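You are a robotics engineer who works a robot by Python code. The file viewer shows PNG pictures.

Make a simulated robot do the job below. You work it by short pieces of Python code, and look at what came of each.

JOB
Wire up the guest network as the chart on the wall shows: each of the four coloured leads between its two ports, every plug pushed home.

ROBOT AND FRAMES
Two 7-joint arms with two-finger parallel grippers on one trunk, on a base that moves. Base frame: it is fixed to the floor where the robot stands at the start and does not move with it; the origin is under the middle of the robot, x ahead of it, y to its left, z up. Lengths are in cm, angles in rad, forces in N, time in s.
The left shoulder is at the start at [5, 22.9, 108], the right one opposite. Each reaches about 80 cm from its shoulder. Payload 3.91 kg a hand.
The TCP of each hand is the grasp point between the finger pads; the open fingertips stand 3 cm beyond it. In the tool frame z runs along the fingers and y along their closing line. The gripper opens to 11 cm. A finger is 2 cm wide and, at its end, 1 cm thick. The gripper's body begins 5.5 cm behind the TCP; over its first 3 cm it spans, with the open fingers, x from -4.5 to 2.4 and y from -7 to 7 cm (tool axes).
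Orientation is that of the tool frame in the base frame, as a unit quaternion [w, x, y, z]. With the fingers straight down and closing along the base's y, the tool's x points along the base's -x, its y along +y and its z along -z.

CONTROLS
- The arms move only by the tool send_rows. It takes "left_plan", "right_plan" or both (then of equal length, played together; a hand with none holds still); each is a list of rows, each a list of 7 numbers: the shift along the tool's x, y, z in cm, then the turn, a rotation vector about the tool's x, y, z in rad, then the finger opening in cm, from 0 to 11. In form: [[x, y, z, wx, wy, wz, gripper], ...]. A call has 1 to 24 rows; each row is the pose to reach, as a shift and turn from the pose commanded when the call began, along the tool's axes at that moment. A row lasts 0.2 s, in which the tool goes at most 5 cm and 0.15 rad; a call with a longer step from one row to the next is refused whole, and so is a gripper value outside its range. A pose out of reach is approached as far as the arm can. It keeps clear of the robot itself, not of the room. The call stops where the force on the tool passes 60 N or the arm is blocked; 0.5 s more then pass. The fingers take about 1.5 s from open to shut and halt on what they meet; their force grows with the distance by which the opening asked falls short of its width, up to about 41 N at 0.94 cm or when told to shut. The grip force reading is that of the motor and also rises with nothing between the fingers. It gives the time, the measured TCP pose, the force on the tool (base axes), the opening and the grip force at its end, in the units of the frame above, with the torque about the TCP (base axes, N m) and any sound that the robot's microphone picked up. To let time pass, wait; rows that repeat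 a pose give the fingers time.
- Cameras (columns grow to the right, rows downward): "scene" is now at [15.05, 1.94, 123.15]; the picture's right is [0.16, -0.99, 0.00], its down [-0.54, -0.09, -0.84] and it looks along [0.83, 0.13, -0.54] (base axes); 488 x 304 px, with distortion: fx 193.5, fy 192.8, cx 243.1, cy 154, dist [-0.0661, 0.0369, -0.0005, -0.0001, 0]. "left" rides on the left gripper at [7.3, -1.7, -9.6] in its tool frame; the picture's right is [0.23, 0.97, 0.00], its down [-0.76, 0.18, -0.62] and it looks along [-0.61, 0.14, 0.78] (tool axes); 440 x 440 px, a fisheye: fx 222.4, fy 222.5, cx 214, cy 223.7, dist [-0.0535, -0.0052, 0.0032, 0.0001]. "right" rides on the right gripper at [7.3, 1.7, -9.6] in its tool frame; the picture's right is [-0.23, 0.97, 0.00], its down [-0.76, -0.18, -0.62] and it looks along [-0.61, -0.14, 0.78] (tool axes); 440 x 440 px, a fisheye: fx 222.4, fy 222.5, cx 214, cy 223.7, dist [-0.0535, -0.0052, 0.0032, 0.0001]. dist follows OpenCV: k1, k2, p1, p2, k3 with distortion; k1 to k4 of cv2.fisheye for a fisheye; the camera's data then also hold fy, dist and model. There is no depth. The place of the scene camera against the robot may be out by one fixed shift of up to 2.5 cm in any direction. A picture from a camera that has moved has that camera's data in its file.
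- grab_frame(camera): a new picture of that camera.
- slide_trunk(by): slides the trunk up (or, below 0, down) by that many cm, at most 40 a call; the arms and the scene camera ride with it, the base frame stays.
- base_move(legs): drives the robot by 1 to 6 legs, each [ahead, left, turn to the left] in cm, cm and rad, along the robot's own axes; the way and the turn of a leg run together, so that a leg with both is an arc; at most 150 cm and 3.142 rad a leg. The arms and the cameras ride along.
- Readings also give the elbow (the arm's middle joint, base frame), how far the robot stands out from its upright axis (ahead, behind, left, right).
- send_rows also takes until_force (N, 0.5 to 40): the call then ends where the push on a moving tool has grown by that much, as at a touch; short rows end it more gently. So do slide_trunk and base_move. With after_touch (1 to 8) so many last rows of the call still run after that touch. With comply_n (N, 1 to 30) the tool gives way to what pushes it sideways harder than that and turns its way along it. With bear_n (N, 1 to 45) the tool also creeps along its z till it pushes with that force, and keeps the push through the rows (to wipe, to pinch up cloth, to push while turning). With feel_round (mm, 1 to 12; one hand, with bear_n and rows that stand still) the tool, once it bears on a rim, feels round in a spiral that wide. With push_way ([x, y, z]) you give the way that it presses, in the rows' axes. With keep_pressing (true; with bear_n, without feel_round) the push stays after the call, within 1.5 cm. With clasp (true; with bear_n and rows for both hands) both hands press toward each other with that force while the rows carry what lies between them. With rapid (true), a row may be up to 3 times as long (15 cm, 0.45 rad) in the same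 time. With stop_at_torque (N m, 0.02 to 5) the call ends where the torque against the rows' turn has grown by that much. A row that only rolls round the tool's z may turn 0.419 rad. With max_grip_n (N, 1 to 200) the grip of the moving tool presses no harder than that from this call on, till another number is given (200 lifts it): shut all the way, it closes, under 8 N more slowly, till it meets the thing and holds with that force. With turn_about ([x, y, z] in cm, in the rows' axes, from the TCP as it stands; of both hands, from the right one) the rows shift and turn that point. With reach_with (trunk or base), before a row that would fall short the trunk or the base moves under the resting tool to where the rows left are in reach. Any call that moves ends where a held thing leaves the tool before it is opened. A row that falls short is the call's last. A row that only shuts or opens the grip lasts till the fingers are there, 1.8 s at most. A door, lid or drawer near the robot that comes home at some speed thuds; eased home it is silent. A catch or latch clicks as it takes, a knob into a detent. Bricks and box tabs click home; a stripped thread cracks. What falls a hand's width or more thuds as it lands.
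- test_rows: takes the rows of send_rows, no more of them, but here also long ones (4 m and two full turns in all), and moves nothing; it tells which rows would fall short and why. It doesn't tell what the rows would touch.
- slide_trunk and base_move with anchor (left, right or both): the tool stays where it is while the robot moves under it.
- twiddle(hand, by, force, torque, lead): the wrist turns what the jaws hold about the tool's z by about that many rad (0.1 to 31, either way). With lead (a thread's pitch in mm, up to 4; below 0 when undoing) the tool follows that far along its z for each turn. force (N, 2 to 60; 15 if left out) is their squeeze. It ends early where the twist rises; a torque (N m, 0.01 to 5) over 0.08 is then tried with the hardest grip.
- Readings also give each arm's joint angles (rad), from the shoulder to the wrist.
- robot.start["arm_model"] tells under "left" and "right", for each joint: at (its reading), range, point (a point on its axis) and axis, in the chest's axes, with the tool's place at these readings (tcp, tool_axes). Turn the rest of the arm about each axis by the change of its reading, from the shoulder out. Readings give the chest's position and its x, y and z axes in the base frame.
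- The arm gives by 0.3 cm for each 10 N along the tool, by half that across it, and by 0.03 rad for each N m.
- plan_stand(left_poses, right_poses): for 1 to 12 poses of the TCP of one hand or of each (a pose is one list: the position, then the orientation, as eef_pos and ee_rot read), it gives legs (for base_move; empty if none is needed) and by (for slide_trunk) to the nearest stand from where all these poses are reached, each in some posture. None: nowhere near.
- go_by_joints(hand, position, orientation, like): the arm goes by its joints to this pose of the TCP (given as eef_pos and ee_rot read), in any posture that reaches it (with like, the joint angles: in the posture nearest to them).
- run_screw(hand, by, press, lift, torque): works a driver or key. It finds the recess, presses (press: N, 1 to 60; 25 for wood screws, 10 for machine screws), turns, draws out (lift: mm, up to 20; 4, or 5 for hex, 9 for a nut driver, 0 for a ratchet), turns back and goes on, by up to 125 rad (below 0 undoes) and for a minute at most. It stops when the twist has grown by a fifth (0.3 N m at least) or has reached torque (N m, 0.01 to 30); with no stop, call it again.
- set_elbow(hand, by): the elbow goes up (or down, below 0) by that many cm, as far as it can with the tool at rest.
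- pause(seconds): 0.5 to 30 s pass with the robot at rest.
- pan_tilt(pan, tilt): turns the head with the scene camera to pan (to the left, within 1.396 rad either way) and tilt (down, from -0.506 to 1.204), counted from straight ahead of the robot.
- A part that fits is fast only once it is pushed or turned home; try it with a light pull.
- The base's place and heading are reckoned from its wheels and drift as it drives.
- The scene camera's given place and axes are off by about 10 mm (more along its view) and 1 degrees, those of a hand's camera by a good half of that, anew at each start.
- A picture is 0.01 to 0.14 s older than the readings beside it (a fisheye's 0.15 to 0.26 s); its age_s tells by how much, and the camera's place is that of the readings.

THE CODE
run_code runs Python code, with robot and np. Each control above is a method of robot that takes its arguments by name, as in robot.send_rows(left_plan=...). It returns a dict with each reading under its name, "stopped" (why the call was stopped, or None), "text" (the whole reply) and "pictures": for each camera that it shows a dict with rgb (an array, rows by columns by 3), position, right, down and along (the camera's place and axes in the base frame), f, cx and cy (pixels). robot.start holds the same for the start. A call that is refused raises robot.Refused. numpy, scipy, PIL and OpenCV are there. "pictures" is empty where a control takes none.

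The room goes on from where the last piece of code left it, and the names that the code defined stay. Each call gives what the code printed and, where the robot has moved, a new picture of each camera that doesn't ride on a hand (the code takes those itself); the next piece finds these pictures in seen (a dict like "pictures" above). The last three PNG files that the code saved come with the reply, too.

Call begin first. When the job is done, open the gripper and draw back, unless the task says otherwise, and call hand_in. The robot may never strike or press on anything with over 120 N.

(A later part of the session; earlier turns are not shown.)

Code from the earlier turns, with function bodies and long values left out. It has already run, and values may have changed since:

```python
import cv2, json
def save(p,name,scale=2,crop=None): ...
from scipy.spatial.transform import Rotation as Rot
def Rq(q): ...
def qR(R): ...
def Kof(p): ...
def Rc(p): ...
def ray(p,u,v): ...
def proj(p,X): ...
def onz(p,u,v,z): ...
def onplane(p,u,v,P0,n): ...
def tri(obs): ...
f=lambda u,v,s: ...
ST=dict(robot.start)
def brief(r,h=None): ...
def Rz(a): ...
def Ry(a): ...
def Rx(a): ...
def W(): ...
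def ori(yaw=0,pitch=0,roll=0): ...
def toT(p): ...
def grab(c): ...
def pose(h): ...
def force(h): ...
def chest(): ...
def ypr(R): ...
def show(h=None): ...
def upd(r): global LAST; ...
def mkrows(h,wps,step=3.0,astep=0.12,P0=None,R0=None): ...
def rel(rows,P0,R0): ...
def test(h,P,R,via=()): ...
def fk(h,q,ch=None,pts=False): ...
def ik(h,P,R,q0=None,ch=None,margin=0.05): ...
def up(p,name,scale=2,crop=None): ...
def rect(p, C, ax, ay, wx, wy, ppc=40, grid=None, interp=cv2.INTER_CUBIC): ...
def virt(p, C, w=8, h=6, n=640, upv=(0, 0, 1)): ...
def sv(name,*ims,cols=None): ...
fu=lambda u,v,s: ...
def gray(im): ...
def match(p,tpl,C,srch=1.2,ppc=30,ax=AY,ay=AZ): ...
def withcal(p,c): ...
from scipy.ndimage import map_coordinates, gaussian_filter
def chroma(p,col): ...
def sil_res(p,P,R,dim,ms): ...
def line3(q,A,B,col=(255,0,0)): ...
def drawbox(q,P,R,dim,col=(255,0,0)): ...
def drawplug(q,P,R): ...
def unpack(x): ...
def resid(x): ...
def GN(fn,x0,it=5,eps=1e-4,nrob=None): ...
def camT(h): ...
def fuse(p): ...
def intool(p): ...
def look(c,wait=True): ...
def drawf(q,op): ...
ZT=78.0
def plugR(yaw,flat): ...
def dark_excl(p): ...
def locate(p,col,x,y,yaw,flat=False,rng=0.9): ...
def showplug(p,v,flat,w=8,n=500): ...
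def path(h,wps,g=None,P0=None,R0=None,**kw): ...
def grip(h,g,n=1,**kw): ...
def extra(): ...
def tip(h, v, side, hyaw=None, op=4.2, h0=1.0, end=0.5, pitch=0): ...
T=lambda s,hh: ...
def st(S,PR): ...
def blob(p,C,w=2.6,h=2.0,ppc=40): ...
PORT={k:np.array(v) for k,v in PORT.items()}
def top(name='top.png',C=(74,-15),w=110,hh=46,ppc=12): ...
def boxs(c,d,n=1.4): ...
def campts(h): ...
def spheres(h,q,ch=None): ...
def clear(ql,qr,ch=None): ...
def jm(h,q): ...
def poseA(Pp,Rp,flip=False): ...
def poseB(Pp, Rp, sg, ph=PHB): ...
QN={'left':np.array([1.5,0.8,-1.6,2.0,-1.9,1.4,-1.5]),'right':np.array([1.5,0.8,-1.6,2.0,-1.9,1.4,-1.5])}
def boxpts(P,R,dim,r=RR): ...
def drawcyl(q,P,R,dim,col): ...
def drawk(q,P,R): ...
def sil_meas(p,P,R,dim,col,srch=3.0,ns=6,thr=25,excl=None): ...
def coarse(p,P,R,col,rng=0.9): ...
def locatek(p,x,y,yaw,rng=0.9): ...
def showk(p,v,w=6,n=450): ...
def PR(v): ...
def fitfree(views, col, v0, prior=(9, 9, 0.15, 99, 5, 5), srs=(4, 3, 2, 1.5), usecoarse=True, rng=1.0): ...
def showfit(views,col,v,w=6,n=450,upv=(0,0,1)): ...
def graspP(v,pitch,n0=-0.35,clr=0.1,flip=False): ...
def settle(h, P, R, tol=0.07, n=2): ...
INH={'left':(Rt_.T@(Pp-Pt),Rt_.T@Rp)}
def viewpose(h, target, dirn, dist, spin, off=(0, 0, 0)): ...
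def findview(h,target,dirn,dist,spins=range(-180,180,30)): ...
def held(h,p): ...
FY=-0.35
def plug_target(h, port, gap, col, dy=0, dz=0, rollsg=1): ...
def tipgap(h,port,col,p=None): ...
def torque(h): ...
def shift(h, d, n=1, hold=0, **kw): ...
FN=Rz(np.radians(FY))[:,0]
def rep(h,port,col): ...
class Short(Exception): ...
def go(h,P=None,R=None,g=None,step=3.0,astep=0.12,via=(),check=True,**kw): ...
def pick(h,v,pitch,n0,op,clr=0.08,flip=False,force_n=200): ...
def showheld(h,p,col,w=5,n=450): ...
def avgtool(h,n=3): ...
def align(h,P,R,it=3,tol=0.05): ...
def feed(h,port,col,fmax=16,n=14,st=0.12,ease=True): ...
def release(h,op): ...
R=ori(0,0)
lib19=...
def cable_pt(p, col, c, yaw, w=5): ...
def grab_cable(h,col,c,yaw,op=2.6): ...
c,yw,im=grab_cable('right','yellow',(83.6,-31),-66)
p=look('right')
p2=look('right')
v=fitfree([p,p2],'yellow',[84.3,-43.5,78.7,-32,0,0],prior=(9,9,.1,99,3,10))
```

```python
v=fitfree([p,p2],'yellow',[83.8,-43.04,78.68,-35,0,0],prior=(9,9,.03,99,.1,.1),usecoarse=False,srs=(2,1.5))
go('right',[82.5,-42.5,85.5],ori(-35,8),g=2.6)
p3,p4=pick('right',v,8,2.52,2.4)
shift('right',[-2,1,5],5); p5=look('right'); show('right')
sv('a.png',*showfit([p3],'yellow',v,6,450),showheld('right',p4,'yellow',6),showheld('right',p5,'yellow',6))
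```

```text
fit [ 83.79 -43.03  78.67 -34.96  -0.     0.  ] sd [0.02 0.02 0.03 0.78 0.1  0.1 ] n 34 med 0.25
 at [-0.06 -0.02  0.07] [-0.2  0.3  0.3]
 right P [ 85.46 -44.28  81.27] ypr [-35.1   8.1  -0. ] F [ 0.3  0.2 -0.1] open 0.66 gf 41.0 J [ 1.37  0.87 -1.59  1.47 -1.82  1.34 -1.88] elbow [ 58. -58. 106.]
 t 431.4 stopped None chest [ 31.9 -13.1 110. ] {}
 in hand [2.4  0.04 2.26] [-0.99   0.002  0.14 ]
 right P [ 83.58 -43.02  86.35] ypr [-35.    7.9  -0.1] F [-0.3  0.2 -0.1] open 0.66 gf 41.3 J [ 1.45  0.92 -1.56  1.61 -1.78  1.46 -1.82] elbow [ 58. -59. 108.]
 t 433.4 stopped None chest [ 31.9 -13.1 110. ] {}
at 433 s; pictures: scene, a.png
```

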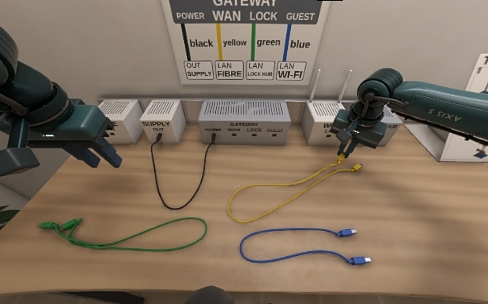

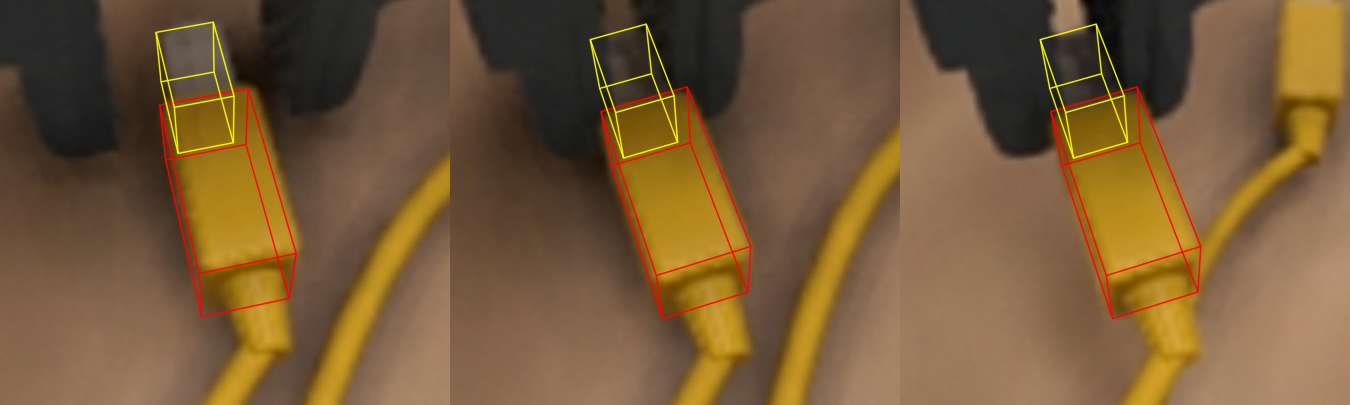

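```python
lib20=r'''
def toolfor(h,Pp,Rp):
    c,Rh=INH[h]; R=Rp@Rh.T; return np.array(Pp,float)-R@c,R
def heldnow(h,PRt=None):
    Pt,Rt_=PRt if PRt is not None else pose(h); return Pt+Rt_@INH[h][0],Rt_@INH[h][1]
def hocheck(A,Pp,Rp,sg,ch=None):
    B='left' if A=='right' else 'right'; PA,RA=toolfor(A,Pp,Rp); PB,RB=poseB(np.array(Pp,float),Rp,sg)
    qa,ea=ik(A,PA,RA,QN[A],ch); qb,eb=ik(B,PB,RB,QN[B],ch); c=clear(qb,qa,ch) if A=='right' else clear(qa,qb,ch)
    print(Pp,'err',round(max(ea,eb),2),'clear',np.round(c,1),'jm',round(jm(A,qa),2),round(jm(B,qb),2),qa.round(1),qb.round(1))
'''
open('lib20.py','w').write(lib20); exec(lib20)
upd(robot.slide_trunk(by=9)); show()
Rp=Rz(np.radians(-20))@Rx(np.radians(48)); Pp=np.array([78,-15,103.])
hocheck('right',Pp,Rp,1)
go('right',*toolfor('right',[80,-30,101],Rz(np.radians(-25))),step=2); S1=look('scene')
go('right',*toolfor('right',Pp,Rp),step=2); S2=look('scene'); pa=look('right'); show('right')
sv('a.png',cv2.resize(S1['rgb'],None,fx=1.4,fy=1.4),showheld('right',pa,'yellow',7)); save(S2,'s.png',2.5)
```

```text
left P [ 69.76  11.74 106.88] ypr [ 0.  10.3 -0.5] F [-0.  -0.1 -0.2] open 3.40 gf 0.0 J [ 1.82  1.16 -1.61  2.23 -1.52  1.57 -2.07] elbow [ 50.  37. 122.]
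 right P [ 83.56 -43.23  95.23] ypr [-35.    7.8  -0.2] F [-1.5 -0.8 -1. ] open 0.66 gf 40.7 J [ 1.45  0.92 -1.56  1.61 -1.78  1.46 -1.82] elbow [ 57. -59. 117.]
 t 435.0 stopped None chest [ 31.9 -13.1 119. ] {}
[ 78. -15. 103.] err 0.0 clear [ 2.7 25. ] jm 0.49 0.51 [ 1.4  0.8 -1.4  2.  -1.9  0.8 -1.5] [ 1.4  0.7 -1.4  2.  -1.8  0.8 -2. ]
 right P [ 79.17 -17.57 104.66] ypr [-19.9  11.7  48.2] F [0.  0.6 0.4] open 0.66 gf 40.6 J [ 1.29  0.8  -1.3   2.03 -1.87  0.88 -1.49] elbow [ 59. -57. 113.]
 t 440.4 stopped None chest [ 31.8 -13.1 119.1] {}
at 440 s; pictures: scene, a.png, s.png
```

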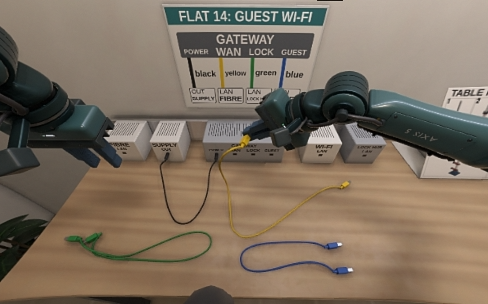

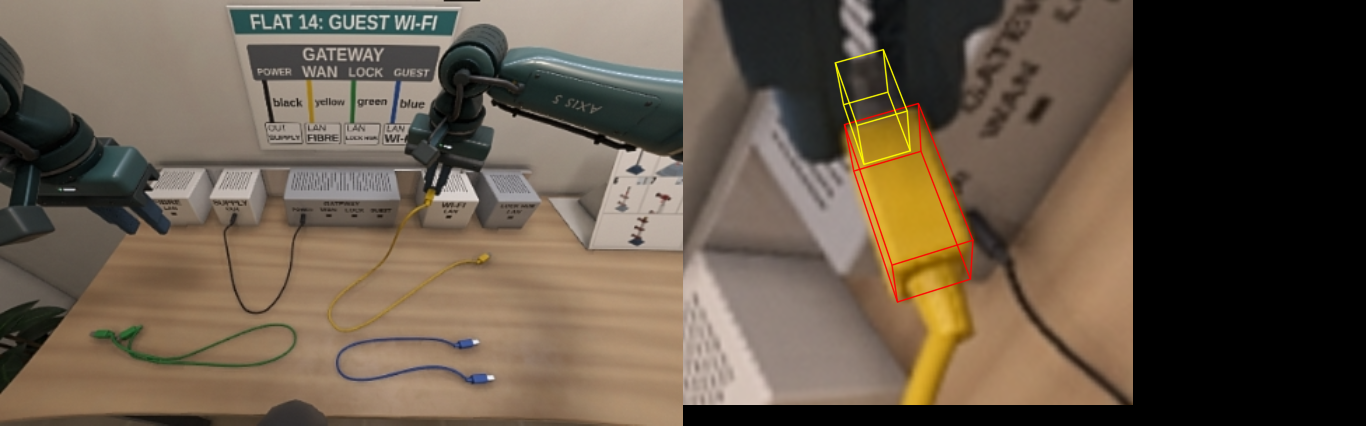

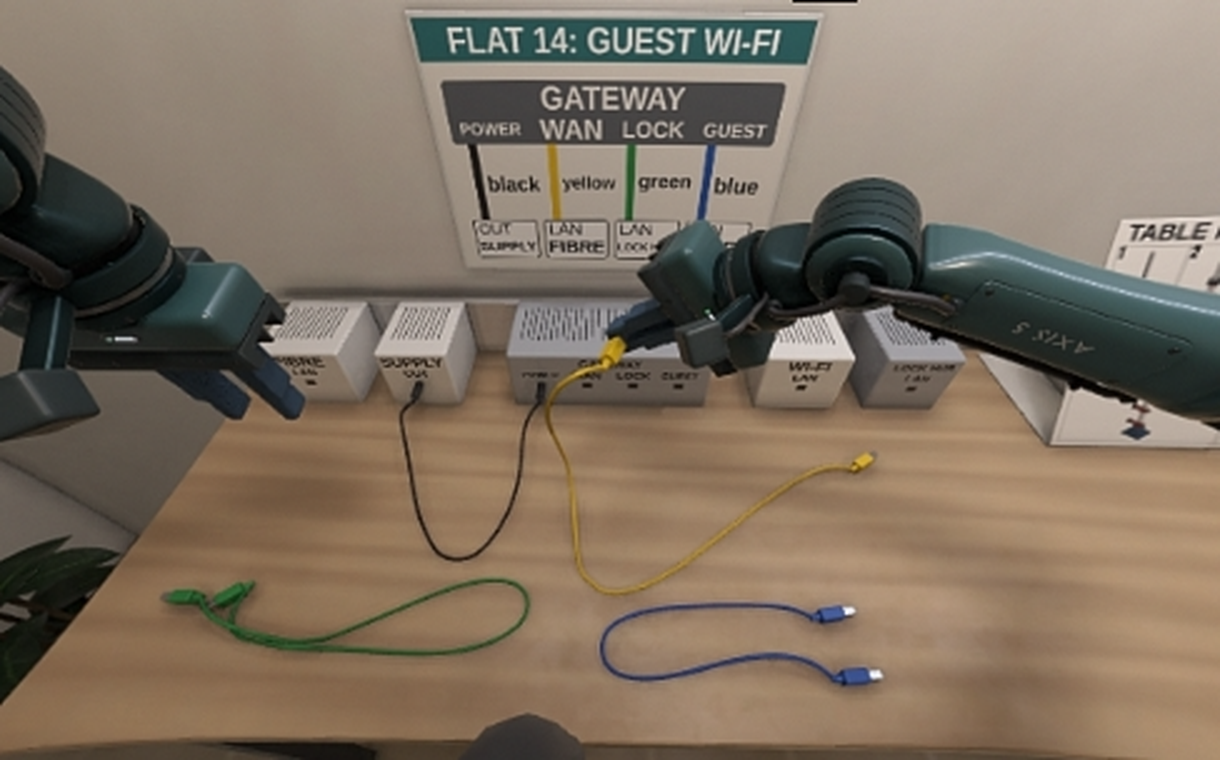

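```python
lib21=r'''
def vec(P,R):
    yaw=np.arctan2(R[1,0],R[0,0]); pt=np.arcsin(R[2,0]); M=(Rz(yaw)@Ry(-pt)).T@R
    return np.r_[P,np.degrees([yaw,pt,np.arctan2(M[2,1],M[1,1])])]
def poseB(Pp,Rp,sg,ph=30,n0=-0.6,e=0.9):
    R=Rp@Rx(-sg*np.pi/2)@ori(0,ph); return Pp+Rp@np.array([n0,0,0])-R[:,2]*(3-e),R
def approachB(A,col,sg):
    B='left' if A=='right' else 'right'
    PA,RA,pa=avgtool(A,2); Pp,Rp=heldnow(A,(PA,RA)); PB,RB=poseB(Pp,Rp,sg)
    go(B,PB-RB[:,2]*10+[0,0,1],RB,g=4.5); go(B,PB-RB[:,2]*3.5,RB,step=1.5,until_force=5)
    pb=look(B); pa=look(A); v0=vec(Pp,Rp); print(' expected',v0.round(2))
    v=fitfree([pb,pa],col,v0,prior=(.3,.3,.3,2,2,2),usecoarse=False,srs=(3,2,1.5))
    return v,pb,pa
'''
open('lib21.py','w').write(lib21); exec(lib21)
v,pb,pa=approachB('right','yellow',1); show()
sv('a.png',*showfit([pb,pa],'yellow',v,8,650))
```

```text
expected [ 77.94 -15.04 102.99 -19.78  -0.13  48.17]
  fit [ 77.82 -15.07 103.09 -20.67   0.26  48.5 ] sd [0.02 0.01 0.01 0.69 0.74 0.68] n 35 med 0.19
 left P [ 75.85 -10.74 106.65] ypr [-19.   37.  -41.5] F [-0.4 -0.6 -1.2] open 4.47 gf 0.0 J [ 1.52  0.8  -1.52  2.07 -1.68  0.74 -1.98] elbow [ 60.  30. 118.]
 right P [ 79.17 -17.57 104.66] ypr [-19.9  11.7  48.2] F [-0.4  0.5 -1.2] open 0.66 gf 41.2 J [ 1.3   0.8  -1.32  2.03 -1.87  0.86 -1.49] elbow [ 59. -57. 114.]
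 t 447.5 stopped None chest [ 31.8 -13.2 119.4] {}
at 448 s; pictures: scene, a.png
```

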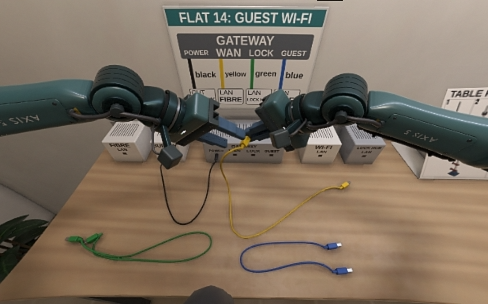

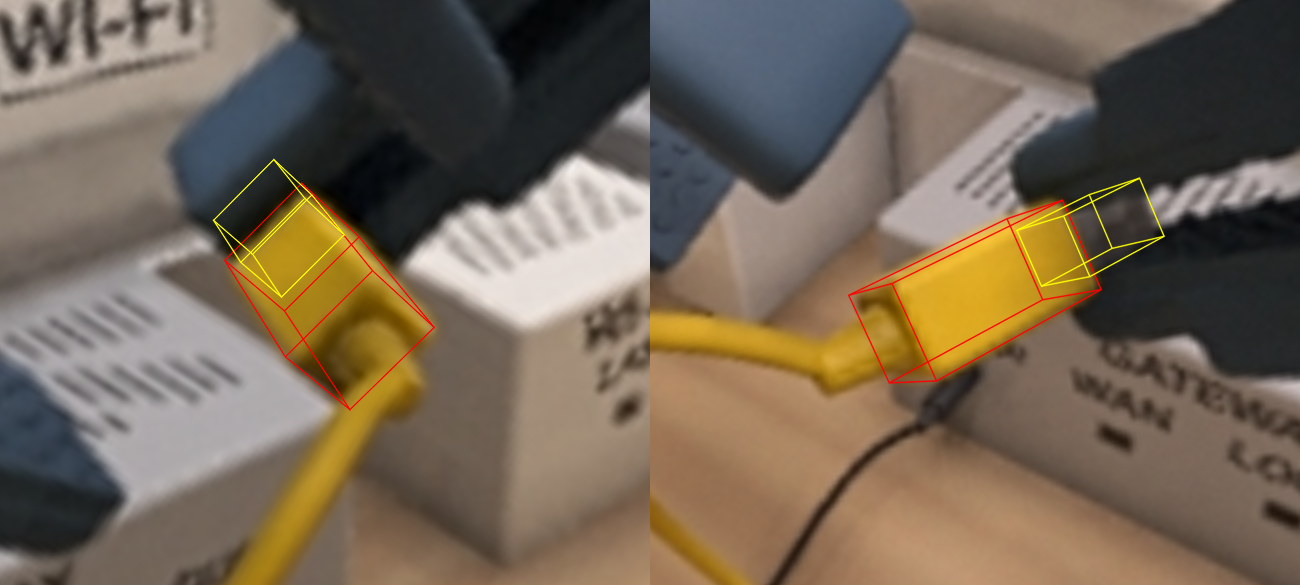

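```python
lib22=r'''
def enterB(A,col,sg,v):
    B='left' if A=='right' else 'right'
    Pp,Rp=PR(v); PB,RB=poseB(Pp,Rp,sg); go(B,PB-RB[:,2]*2.5,RB,g=3.0,check=False)
    go(B,PB,RB,step=.4,until_force=4,check=False); 
    if ST['stopped']: raise Short('touch')
    for i in range(3):
        P1,R1,pb=avgtool(B,2); pb=dict(pb); pa=look(A)
        v=fitfree([pb,pa],col,v,prior=(.2,.2,.2,1,1,1),usecoarse=False,srs=(2,1.5))
        Pp,Rp=PR(v); PB,RB=poseB(Pp,Rp,sg); P1,R1=pb['tool']
        e=R1.T@(PB+RB@[0,0,2.1]-P1-R1@[0,0,2.1]); ea=np.degrees(Rot.from_matrix(R1.T@RB).as_rotvec()); print(' B error (tool axes)',e.round(2),ea.round(1),force(B).round(1))
        if i==2 or (np.abs(e).max()<.12 and abs(e[1])<.07 and np.abs(ea).max()<1.2): break
        path(B,[(PB,RB)]*2,P0=P1,R0=R1)
    return v,pb,pa
def takeB(A,col,sg,v,pb):
    B='left' if A=='right' else 'right'
    Pp,Rp=PR(v); P1,R1=pb['tool']; c=R1.T@(Pp-P1); Rh=R1.T@Rp; print(' in B',c.round(2),Rh[:,0].round(3)); c[1]=0
    n=Rh[:,0].copy(); n[1]=0; n/=np.linalg.norm(n); w=np.array([0,np.sign(Rh[1,2]),0]); INH[B]=(c,np.array([n,np.cross(w,n),w]).T)
    grip(B,0,max_grip_n=12); look(B); show()
    if not 1.1<ST[B+'_opening']<1.6: raise Short('odd opening')
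    grip(A,3.0); extra(); grip(B,0,max_grip_n=200); look(B); show()
    R0=pose(A)[1]; n=heldnow(B)[1][:,0]; shift(A,-R0[:,2]*6+n*1.0,5,until_force=6)
    return look(B),look(A)
'''
open('lib22.py','w').write(lib22); exec(lib22)
v,pb,pa=enterB('right','yellow',1,v)
sv('a.png',*showfit([pb,pa],'yellow',v,8,650))
```

```text
fit [ 77.84 -15.05 103.07 -20.12   0.97  48.77] sd [0.09 0.06 0.05 0.65 0.73 0.83] n 17 med 0.09
 B error (tool axes) [ 0.02 -0.12  0.23] [ 0.  -0.8  0.4] [-0.6  0.3  0.4]
  fit [ 77.86 -15.13 103.08 -20.51   1.16  48.63] sd [0.11 0.07 0.06 0.64 0.74 0.89] n 15 med 0.09
 B error (tool axes) [-0.06  0.08  0.1 ] [-0.1  0.2  0. ] [ 0.3 -0.3  0.2]
  fit [ 77.86 -15.12 103.06 -20.67   1.64  48.74] sd [0.11 0.07 0.06 0.66 0.73 0.89] n 15 med 0.13
 B error (tool axes) [-0.06  0.02  0.1 ] [ 0.5 -0.3  0.3] [-0.   0.8 -0.4]
at 455 s; pictures: scene, a.png
```

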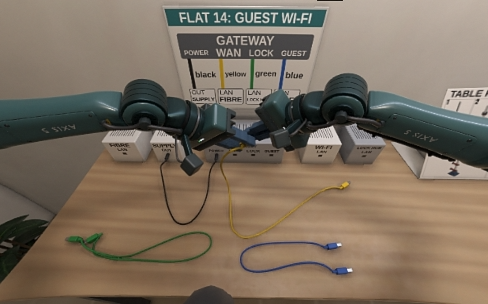

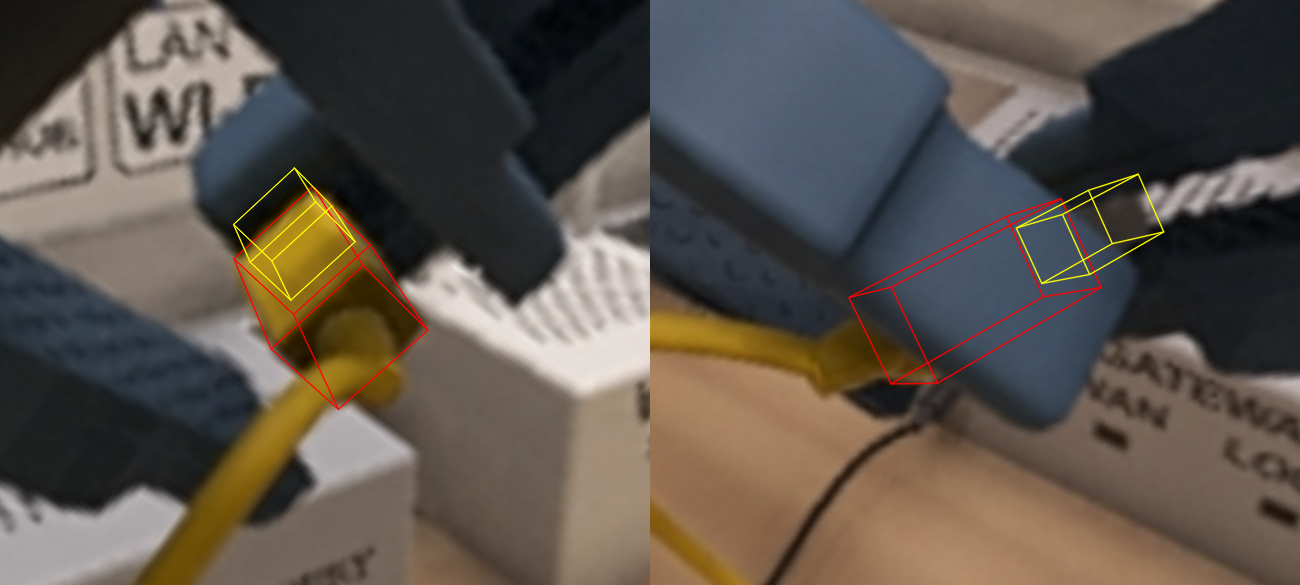

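```python
v[4]=0.6; v[3]=-20.2
pb,pa=takeB('right','yellow',1,v,pb); show()
Pp_,Rp_=heldnow('left',pb['tool'])
sv('a.png',showheld('left',pb,'yellow',7,600),drawplug(virt(pa,Pp_,7,6.3,600),Pp_,Rp_),virt(pa,Pp_,7,6.3,600),cols=2)
```

```text
in B [-0.58  0.02  2.49] [-0.864  0.009  0.503]
 left P [ 76.76 -13.4  104.37] ypr [-21.4  39.1 -41. ] F [-0.6 -0.9 -0.3] open 1.43 gf 9.2 J [ 1.5   0.71 -1.57  2.02 -1.78  0.68 -1.94] elbow [ 61.  29. 118.]
 right P [ 79.18 -17.56 104.66] ypr [-19.9  11.7  48.2] F [ 1.   0.3 -1.4] open 0.66 gf 41.1 J [ 1.3   0.8  -1.32  2.03 -1.87  0.87 -1.49] elbow [ 59. -57. 113.]
 t 457.4 stopped None chest [ 31.8 -13.2 119.1] {}
 left P [ 76.77 -13.39 104.36] ypr [-21.2  38.9 -41.1] F [-0.6  0.6 -0.8] open 1.36 gf 38.8 J [ 1.5   0.71 -1.57  2.02 -1.78  0.68 -1.94] elbow [ 61.  29. 118.]
 right P [ 79.17 -17.56 104.66] ypr [-19.9  11.7  48.2] F [-0.4  0.1 -0.4] open 2.98 gf 0.1 J [ 1.3   0.8  -1.32  2.03 -1.87  0.87 -1.49] elbow [ 59. -57. 113.]
 t 459.3 stopped None chest [ 31.8 -13.2 119.1] {}
 left P [ 76.77 -13.39 104.36] ypr [-21.5  39.2 -41.2] F [ 0.7  0.1 -0.9] open 1.36 gf 38.0 J [ 1.5   0.71 -1.57  2.02 -1.78  0.68 -1.94] elbow [ 61.  29. 118.]
 right P [ 77.84 -21.71 108.85] ypr [-19.9  11.7  48.2] F [0.2 0.6 0.1] open 2.98 gf 0.1 J [ 1.35  0.94 -1.24  2.1  -1.7   0.92 -1.57] elbow [ 56. -60. 115.]
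 t 463.2 stopped None chest [ 31.8 -13.2 119.1] {}
at 463 s; pictures: scene, a.png
```

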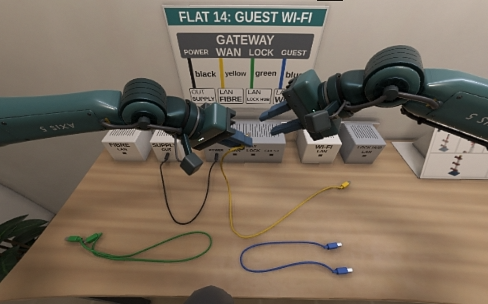

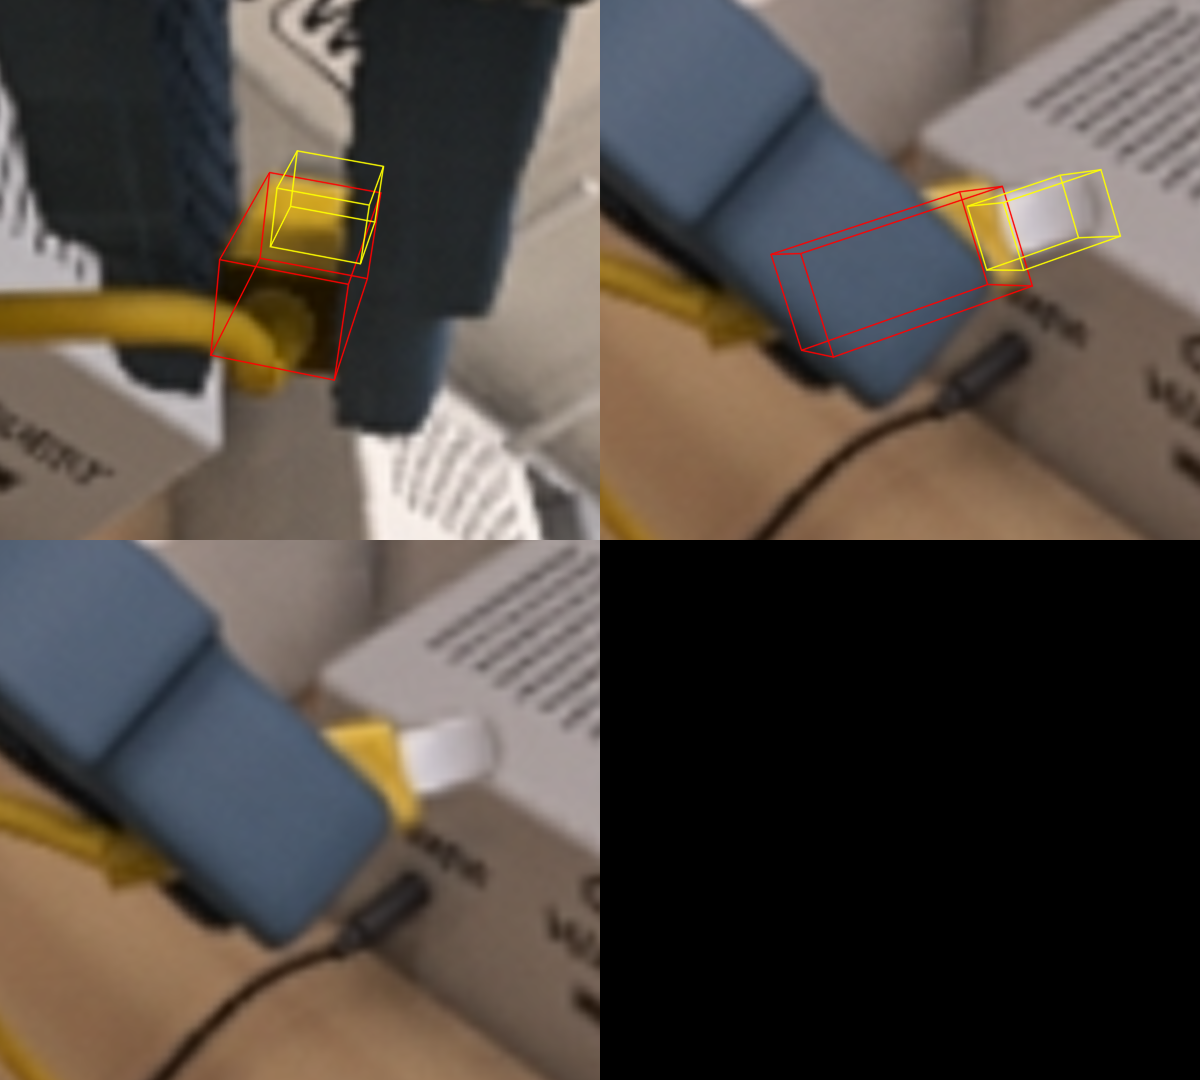

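```python
INH['left']=(INH['left'][0]-INH['left'][1][:,0]*0.08,INH['left'][1])
go('right',[74,-42,108],ori(-10,5))
P,R=plug_target('left','FIBRE',7,'yellow',-32,20); go('left',P,R,step=2); S1=look('scene')
P,R=plug_target('left','FIBRE',7,'yellow',0,16); go('left',P,R,step=2); S2=look('scene')
P,R=plug_target('left','FIBRE',2.0,'yellow',4.2,0.3); go('left',P,R,step=2); 
ps=[look('left') for i in range(3)]
for p in ps: print(blob(p,PORT['FIBRE']))
show('left'); top()
sv('a.png',virt(p,PORT['FIBRE'],8,8,450),showheld('left',p,'yellow',6))
```

```text
(array([93.1  , 28.077, 82.807]), (np.float64(1.375), np.float64(1.025)))
(array([93.1  , 28.055, 82.839]), (np.float64(1.375), np.float64(1.0)))
(array([93.1  , 28.055, 82.84 ]), (np.float64(1.35), np.float64(1.0)))
 left P [86.74 32.22 84.89] ypr [-0.2 29.9  0. ] F [-0.8 -0.2  0.4] open 1.36 gf 38.3 J [ 1.35  1.12 -1.89  1.36 -1.8   0.55 -2.72] elbow [ 51.  37. 116.]
 t 475.8 stopped None chest [ 32.  -13.1 120.3] {}
at 476 s; pictures: scene, top.png, a.png
```

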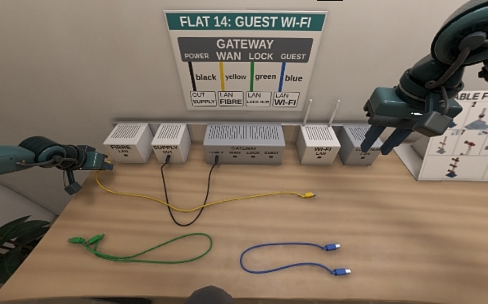

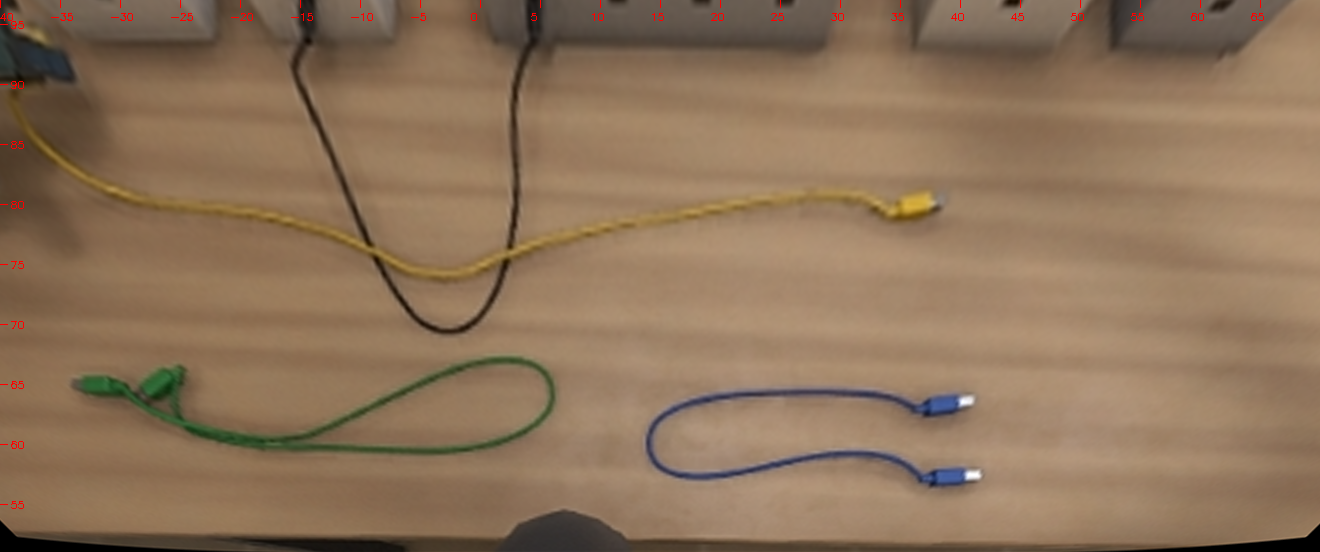

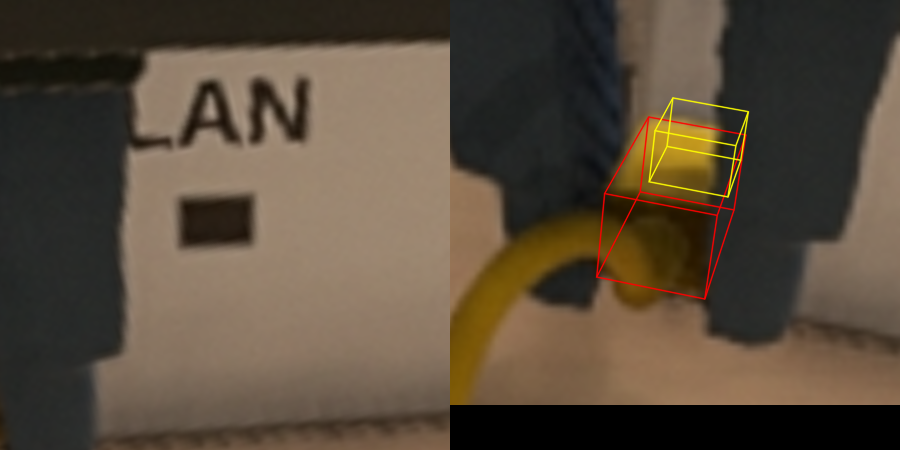

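```python
PORT['FIBRE']=np.array([93.15,28.04,82.8])
P,R=plug_target('left','FIBRE',0.7,'yellow'); go('left',P,R,step=1.5); p=align('left',P,R); print(tipgap('left','FIBRE','yellow',p))
shift('left',FN*1.5,n=14,until_force=5); p2=rep('left','FIBRE','yellow')
sv('a.png',virt(p,PORT['FIBRE'],7,7,600),virt(p2,PORT['FIBRE'],7,7,600))
```

```text
aligned [-0.07  0.07  0.02] [ 0.  -0.4  0.1]
[-0.631 -0.068 -0.041]
 tip [ 0.6  -0.17 -0.06] F [-3.2  0.4  0.5] T [ 0.03  0.04 -0.01] open 1.36
at 488 s; pictures: scene, a.png
```

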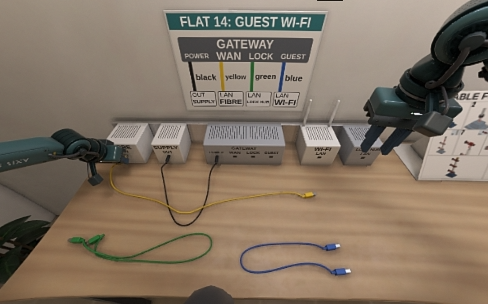

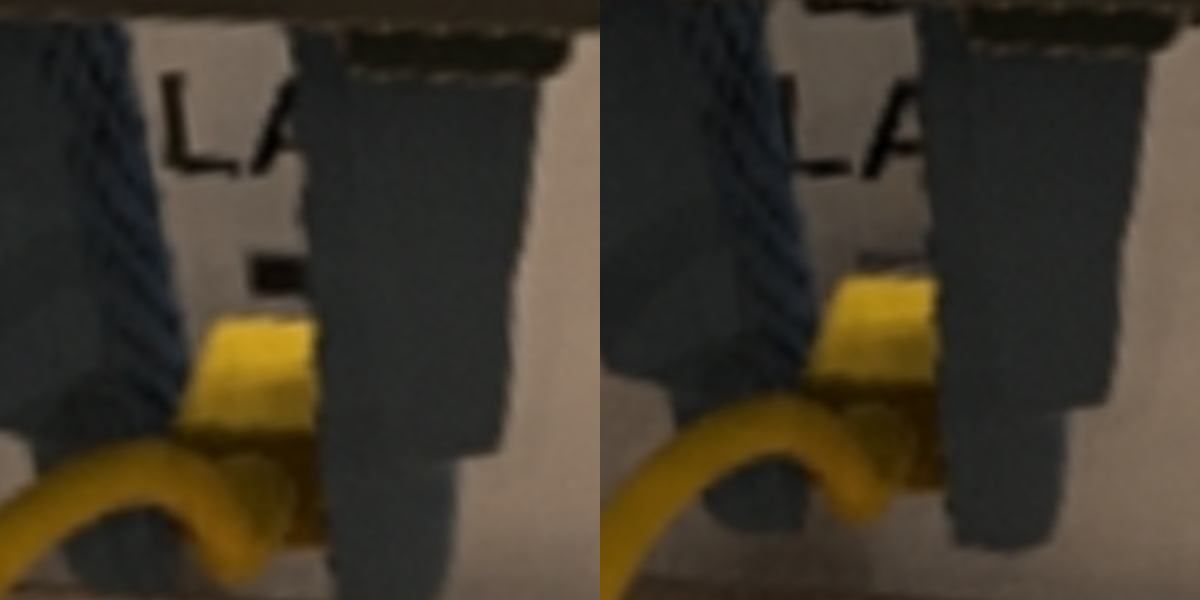

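```python
p,sn=feed('left','FIBRE','yellow',fmax=17)
sv('a.png',virt(p,PORT['FIBRE'],7,7,600))
```

```text
tip [ 0.81 -0.09 -0.1 ] F [-2.5 -0.4  0.3] T [-0.03  0.04 -0.01] open 1.36
 tip [ 0.93 -0.07 -0.11] F [-3.5  0.2  1.3] T [-0.04 -0.   -0.02] open 1.36
 tip [ 0.98 -0.07 -0.1 ] F [-5.8 -0.4  1.4] T [ 0.01  0.02 -0.05] open 1.36
 tip [ 1.07 -0.06 -0.11] F [-7.8 -1.1  3. ] T [-0.01  0.04 -0.01] open 1.36
 tip [ 1.05 -0.07 -0.07] F [-8.4 -1.3  1.5] T [-0.06  0.08 -0.06] open 1.36
 tip [ 1.03 -0.13 -0.17] F [-9.8 -0.1  1.4] T [-0.01  0.07 -0.03] open 1.36
 tip [ 1.16 -0.09 -0.17] F [-10.6  -0.4   2.9] T [-0.01  0.12 -0.07] open 1.36
 tip [ 1.18 -0.06 -0.05] F [-11.   -1.    2.1] T [-0.02  0.15 -0.08] open 1.36
  > heard: snap
 tip [ 1.45 -0.1  -0.2 ] F [-8.5 -0.7  1.2] T [ 0.02  0.12 -0.04] open 1.36
 tip [ 1.54 -0.04 -0.06] F [-9.6 -0.2 -0.1] T [ 0.01  0.18 -0.02] open 1.36
 tip [ 1.58 -0.06 -0.02] F [-13.9  -0.5   1.3] T [-0.04  0.17 -0.03] open 1.36
 tip [ 1.6  -0.02 -0.14] F [-14.8  -1.2   0.9] T [-0.04  0.2  -0.09] open 1.36
 tip [ 1.48 -0.02 -0.14] F [-17.6  -0.3   2.3] T [ 0.01  0.18 -0.05] open 1.36
at 501 s; pictures: scene, a.png
```

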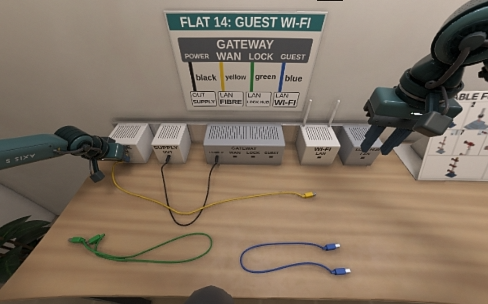

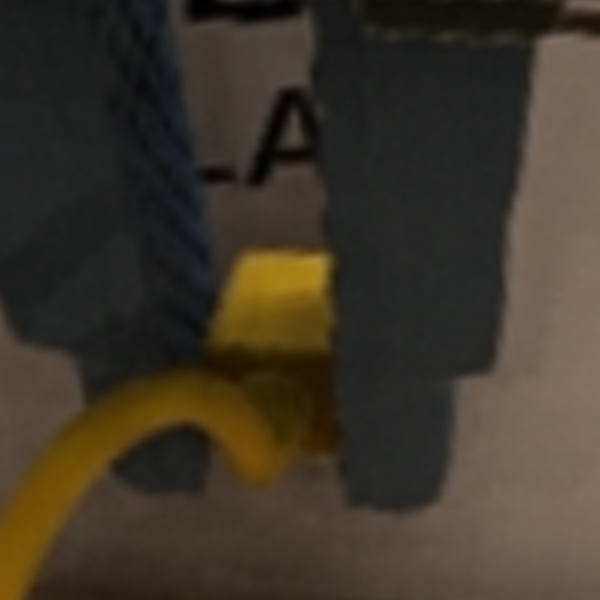

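```python
p=release('left',3.2); shift('left',[-0.3,0,5],4); go('left',[84,22,89],ori(35,25),g=9,via=[([86,28,91],ori(0,28))]); p2=look('left')
Pp=PORT['FIBRE']-FN*1.25; Rflat=Rz(np.radians(FY))@Rx(np.pi/2)
sv('a.png',virt(p,PORT['FIBRE'],7,7,440),virt(p2,Pp,7,7,440),drawplug(virt(p2,Pp,7,7,440),Pp,Rflat))
go('left',[70,14,104],ori(0,10),g=4)
go('right',[79,-34,88],ori(-75,0),g=4.5); go('right',[79.5,-35.5,85],ori(-75,0)); pr1=look('right'); go('right',[78,-36,85.5],ori(-20,0)); pr2=look('right')
v=fitfree([pr1,pr2],'yellow',[79.8,-36.3,78.7,-75,0,0],prior=(9,9,.1,99,3,10),rng=1.5); sv('b.png',*showfit([pr1,pr2],'yellow',v,8,500))
```

```text
before opening F [-2.4 -0.9 -2.1]
  fit [ 79.37 -36.01  78.71 -78.56   0.1    1.02] sd [0.01 0.02 0.03 0.79 2.13 0.94] n 35 med 0.04
at 517 s; pictures: scene, a.png, b.png
```

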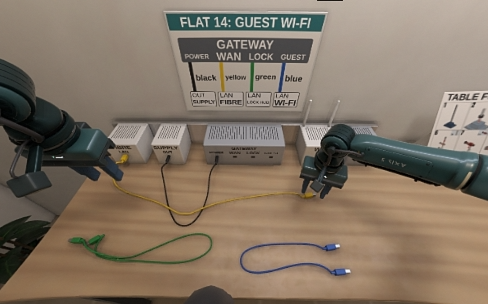

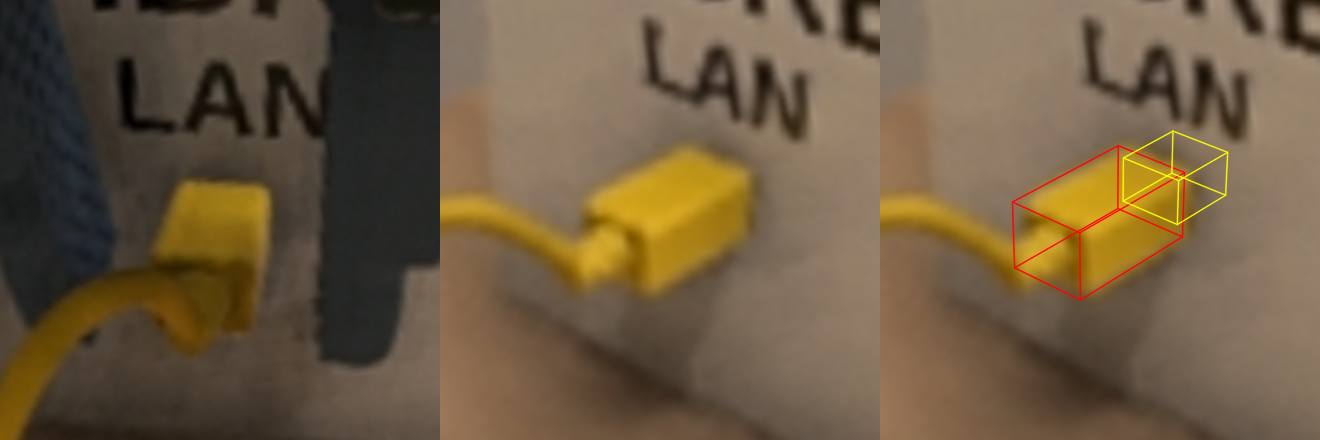

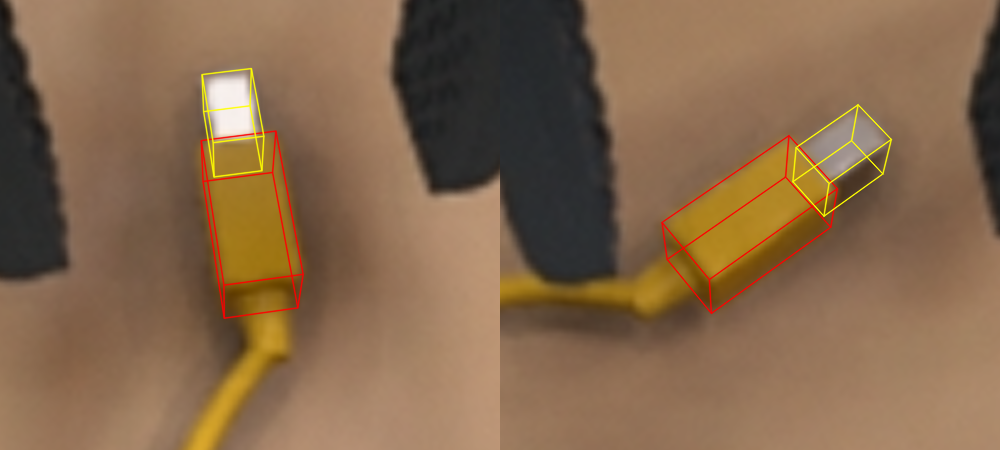

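```python
v[4]=0; v[5]=0; v[2]=78.7
go('right',[79.8,-38,85],ori(v[3],0),g=2.6)
p3,p4=pick('right',v,0,2.38,2.4)
shift('right',[0,1,5],4); p5=look('right')
Rp=Rz(np.radians(-20))@Rx(np.radians(48)); Pp=np.array([79,-16,98.]); hocheck('right',Pp,Rp,1)
go('right',*toolfor('right',[80,-24,93],Rz(np.radians(-35))),step=2)
go('right',*toolfor('right',Pp,Rp),step=2); 
v,pb,pa=approachB('right','yellow',1); show()
sv('a.png',showheld('right',p5,'yellow',7,440),*showfit([pb,pa],'yellow',v,8,440))
```

```text
at [-0.1  -0.04 -0.01] [-0.2 -0.  -0.2]
 right P [ 79.67 -38.45  81.06] ypr [-78.8  -0.2   0. ] F [-0.3 -0.4  0.4] open 0.68 gf 41.5 J [ 1.06  0.78 -1.47  1.5  -1.92  1.28 -1.02] elbow [ 57. -56. 109.]
 t 526.2 stopped None chest [ 31.9 -13.1 120.4] {}
 in hand [2.4  0.1  2.37] [-1.     0.004 -0.002]
[ 79. -16.  98.] err 0.0 clear [ 3.3 20. ] jm 0.67 0.6 [ 1.2  0.8 -1.4  1.8 -1.6  0.8 -1.9] [ 1.3  0.7 -1.5  1.9 -1.9  0.7 -2. ]
 expected [ 78.82 -16.05  98.16 -19.95  -0.15  48.37]
  fit [ 78.78 -16.08  98.28 -19.9    0.41  47.99] sd [0.02 0.01 0.01 0.79 0.84 0.7 ] n 32 med 0.19
 left P [ 76.65 -11.89 101.87] ypr [-19.7  37.6 -41.4] F [-0.6 -0.4 -0.5] open 4.51 gf 0.0 J [ 1.4   0.75 -1.59  2.   -1.83  0.64 -1.98] elbow [ 61.  30. 117.]
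 right P [ 80.34 -18.44  99.66] ypr [-20.1  -0.6  48.4] F [-0.4  0.9 -0.3] open 0.68 gf 41.2 J [ 1.06  0.76 -1.2   1.85 -1.69  0.85 -1.87] elbow [ 58. -56. 110.]
 t 539.6 stopped None chest [ 31.8 -13.  120.9] {}
at 540 s; pictures: scene, a.png
```

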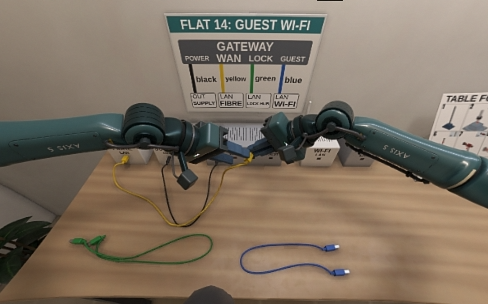

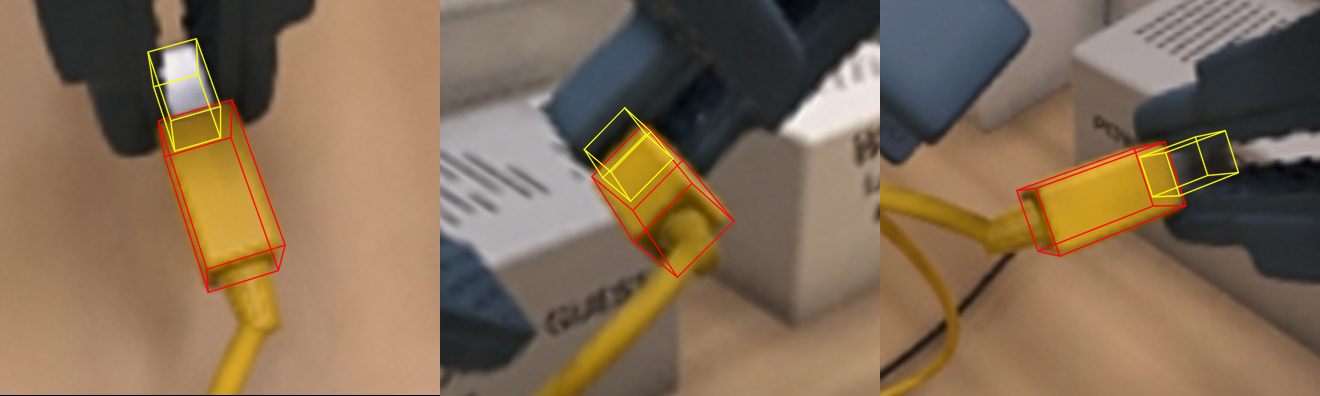

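```python
lib22=lib22.replace("prior=(.2,.2,.2,1,1,1)","prior=(.1,.1,.1,.05,.05,.05)"); exec(lib22); open('lib22.py','w').write(lib22)
v,pb0,pa0=enterB('right','yellow',1,v)
pb,pa=takeB('right','yellow',1,v,pb0)
Pp_,Rp_=heldnow('left',pb['tool'])
sv('a.png',*showfit([pb0],'yellow',v,7,440),showheld('left',pb,'yellow',7,440),drawplug(virt(pa,Pp_,7,6.3,440),Pp_,Rp_))
```

```text
fit [ 78.85 -16.04  98.23 -19.9    0.41  47.99] sd [0.03 0.02 0.02 0.05 0.05 0.05] n 17 med 0.06
 B error (tool axes) [-0.04  0.04 -0.09] [-0.4  0.  -0.5] [ 0.2  0.5 -0.3]
 in B [-0.56  0.04  2.31] [-0.866  0.01   0.5  ]
 left P [ 77.68 -14.46  99.45] ypr [-20.7  38.7 -42. ] F [-0.5  1.2  0.2] open 1.47 gf 9.3 J [ 1.35  0.65 -1.61  1.92 -1.9   0.6  -1.96] elbow [ 62.  27. 115.]
 right P [ 80.36 -18.47  99.72] ypr [-20.2  -0.4  48.4] F [ 0.9 -1.5  1.2] open 0.68 gf 41.1 J [ 1.07  0.77 -1.2   1.85 -1.69  0.85 -1.87] elbow [ 58. -56. 110.]
 t 545.8 stopped None chest [ 31.8 -13.  120.9] {}
 left P [ 77.63 -14.53  99.54] ypr [-21.  39. -42.] F [ 0.3 -0.9 -0.2] open 1.37 gf 38.6 J [ 1.34  0.65 -1.61  1.92 -1.9   0.59 -1.96] elbow [ 62.  27. 115.]
 right P [ 80.36 -18.47  99.72] ypr [-20.2  -0.4  48.4] F [ 0.5 -0.9  0.1] open 2.96 gf 0.1 J [ 1.07  0.77 -1.2   1.85 -1.69  0.85 -1.87] elbow [ 58. -56. 110.]
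 t 547.5 stopped None chest [ 31.8 -13.  120.9] {}
at 551 s; pictures: scene, a.png
```

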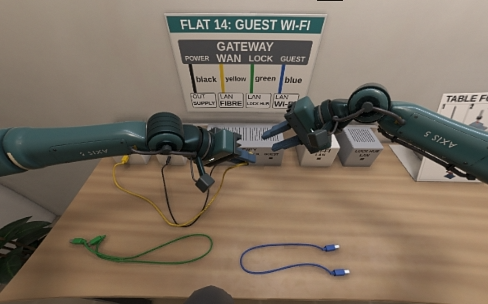

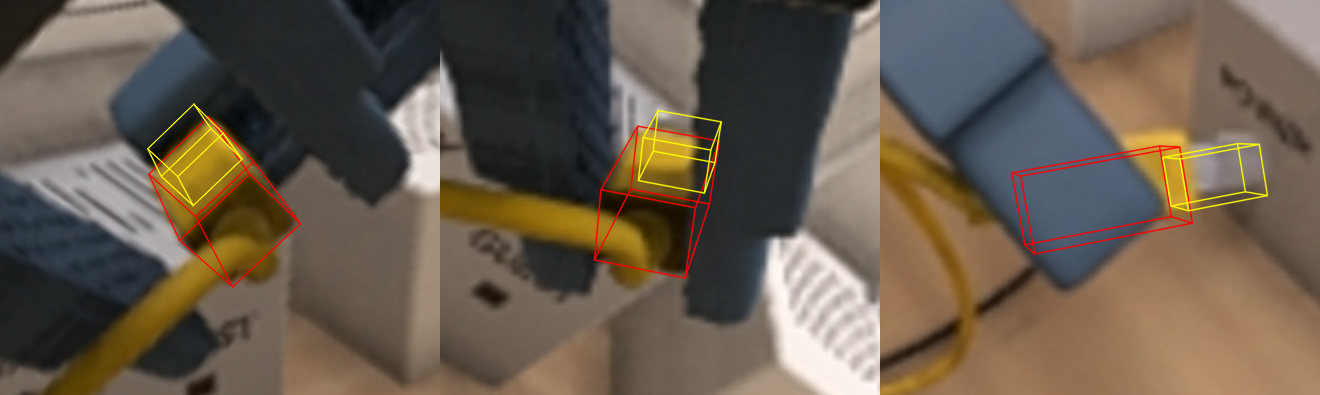

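```python
go('right',[74,-42,106],ori(-10,5))
P,R=plug_target('left','WAN',9,'yellow',-3,10); go('left',P,R,step=2)
upd(robot.slide_trunk(by=-7,anchor='both')); extra()
lib23=r'''
def seeport(h,port,col,dy,gap=2.0):
    P,R=plug_target(h,port,gap,col,dy,0.3); go(h,P,R,step=2); ps=[look(h) for i in range(3)]; bs=[blob(p,PORT[port]) for p in ps]
    for b in bs: print(' ',b)
    return ps[-1],[b[0] for b in bs if b and abs(b[1][0]-1.37)<.12 and abs(b[1][1]-1)<.12]
'''
open('lib23.py','w').write(lib23); exec(lib23)
p,bs=seeport('left','WAN','yellow',-1.6,2.5); show('left'); top()
sv('a.png',virt(p,PORT['WAN'],9,9,500),showheld('left',p,'yellow',6,500))
```

```text
None
  None
  None
 left P [ 86.25 -13.5   84.68] ypr [-0.4 30.1  0.1] F [ 0.6 -0.  -0.1] open 1.37 gf 37.8 J [ 1.44  0.19 -1.82  1.47 -2.22  1.19 -1.66] elbow [ 67.  14. 110.]
 t 560.4 stopped None chest [ 31.8 -13.1 114.2] {}
at 560 s; pictures: scene, top.png, a.png
```

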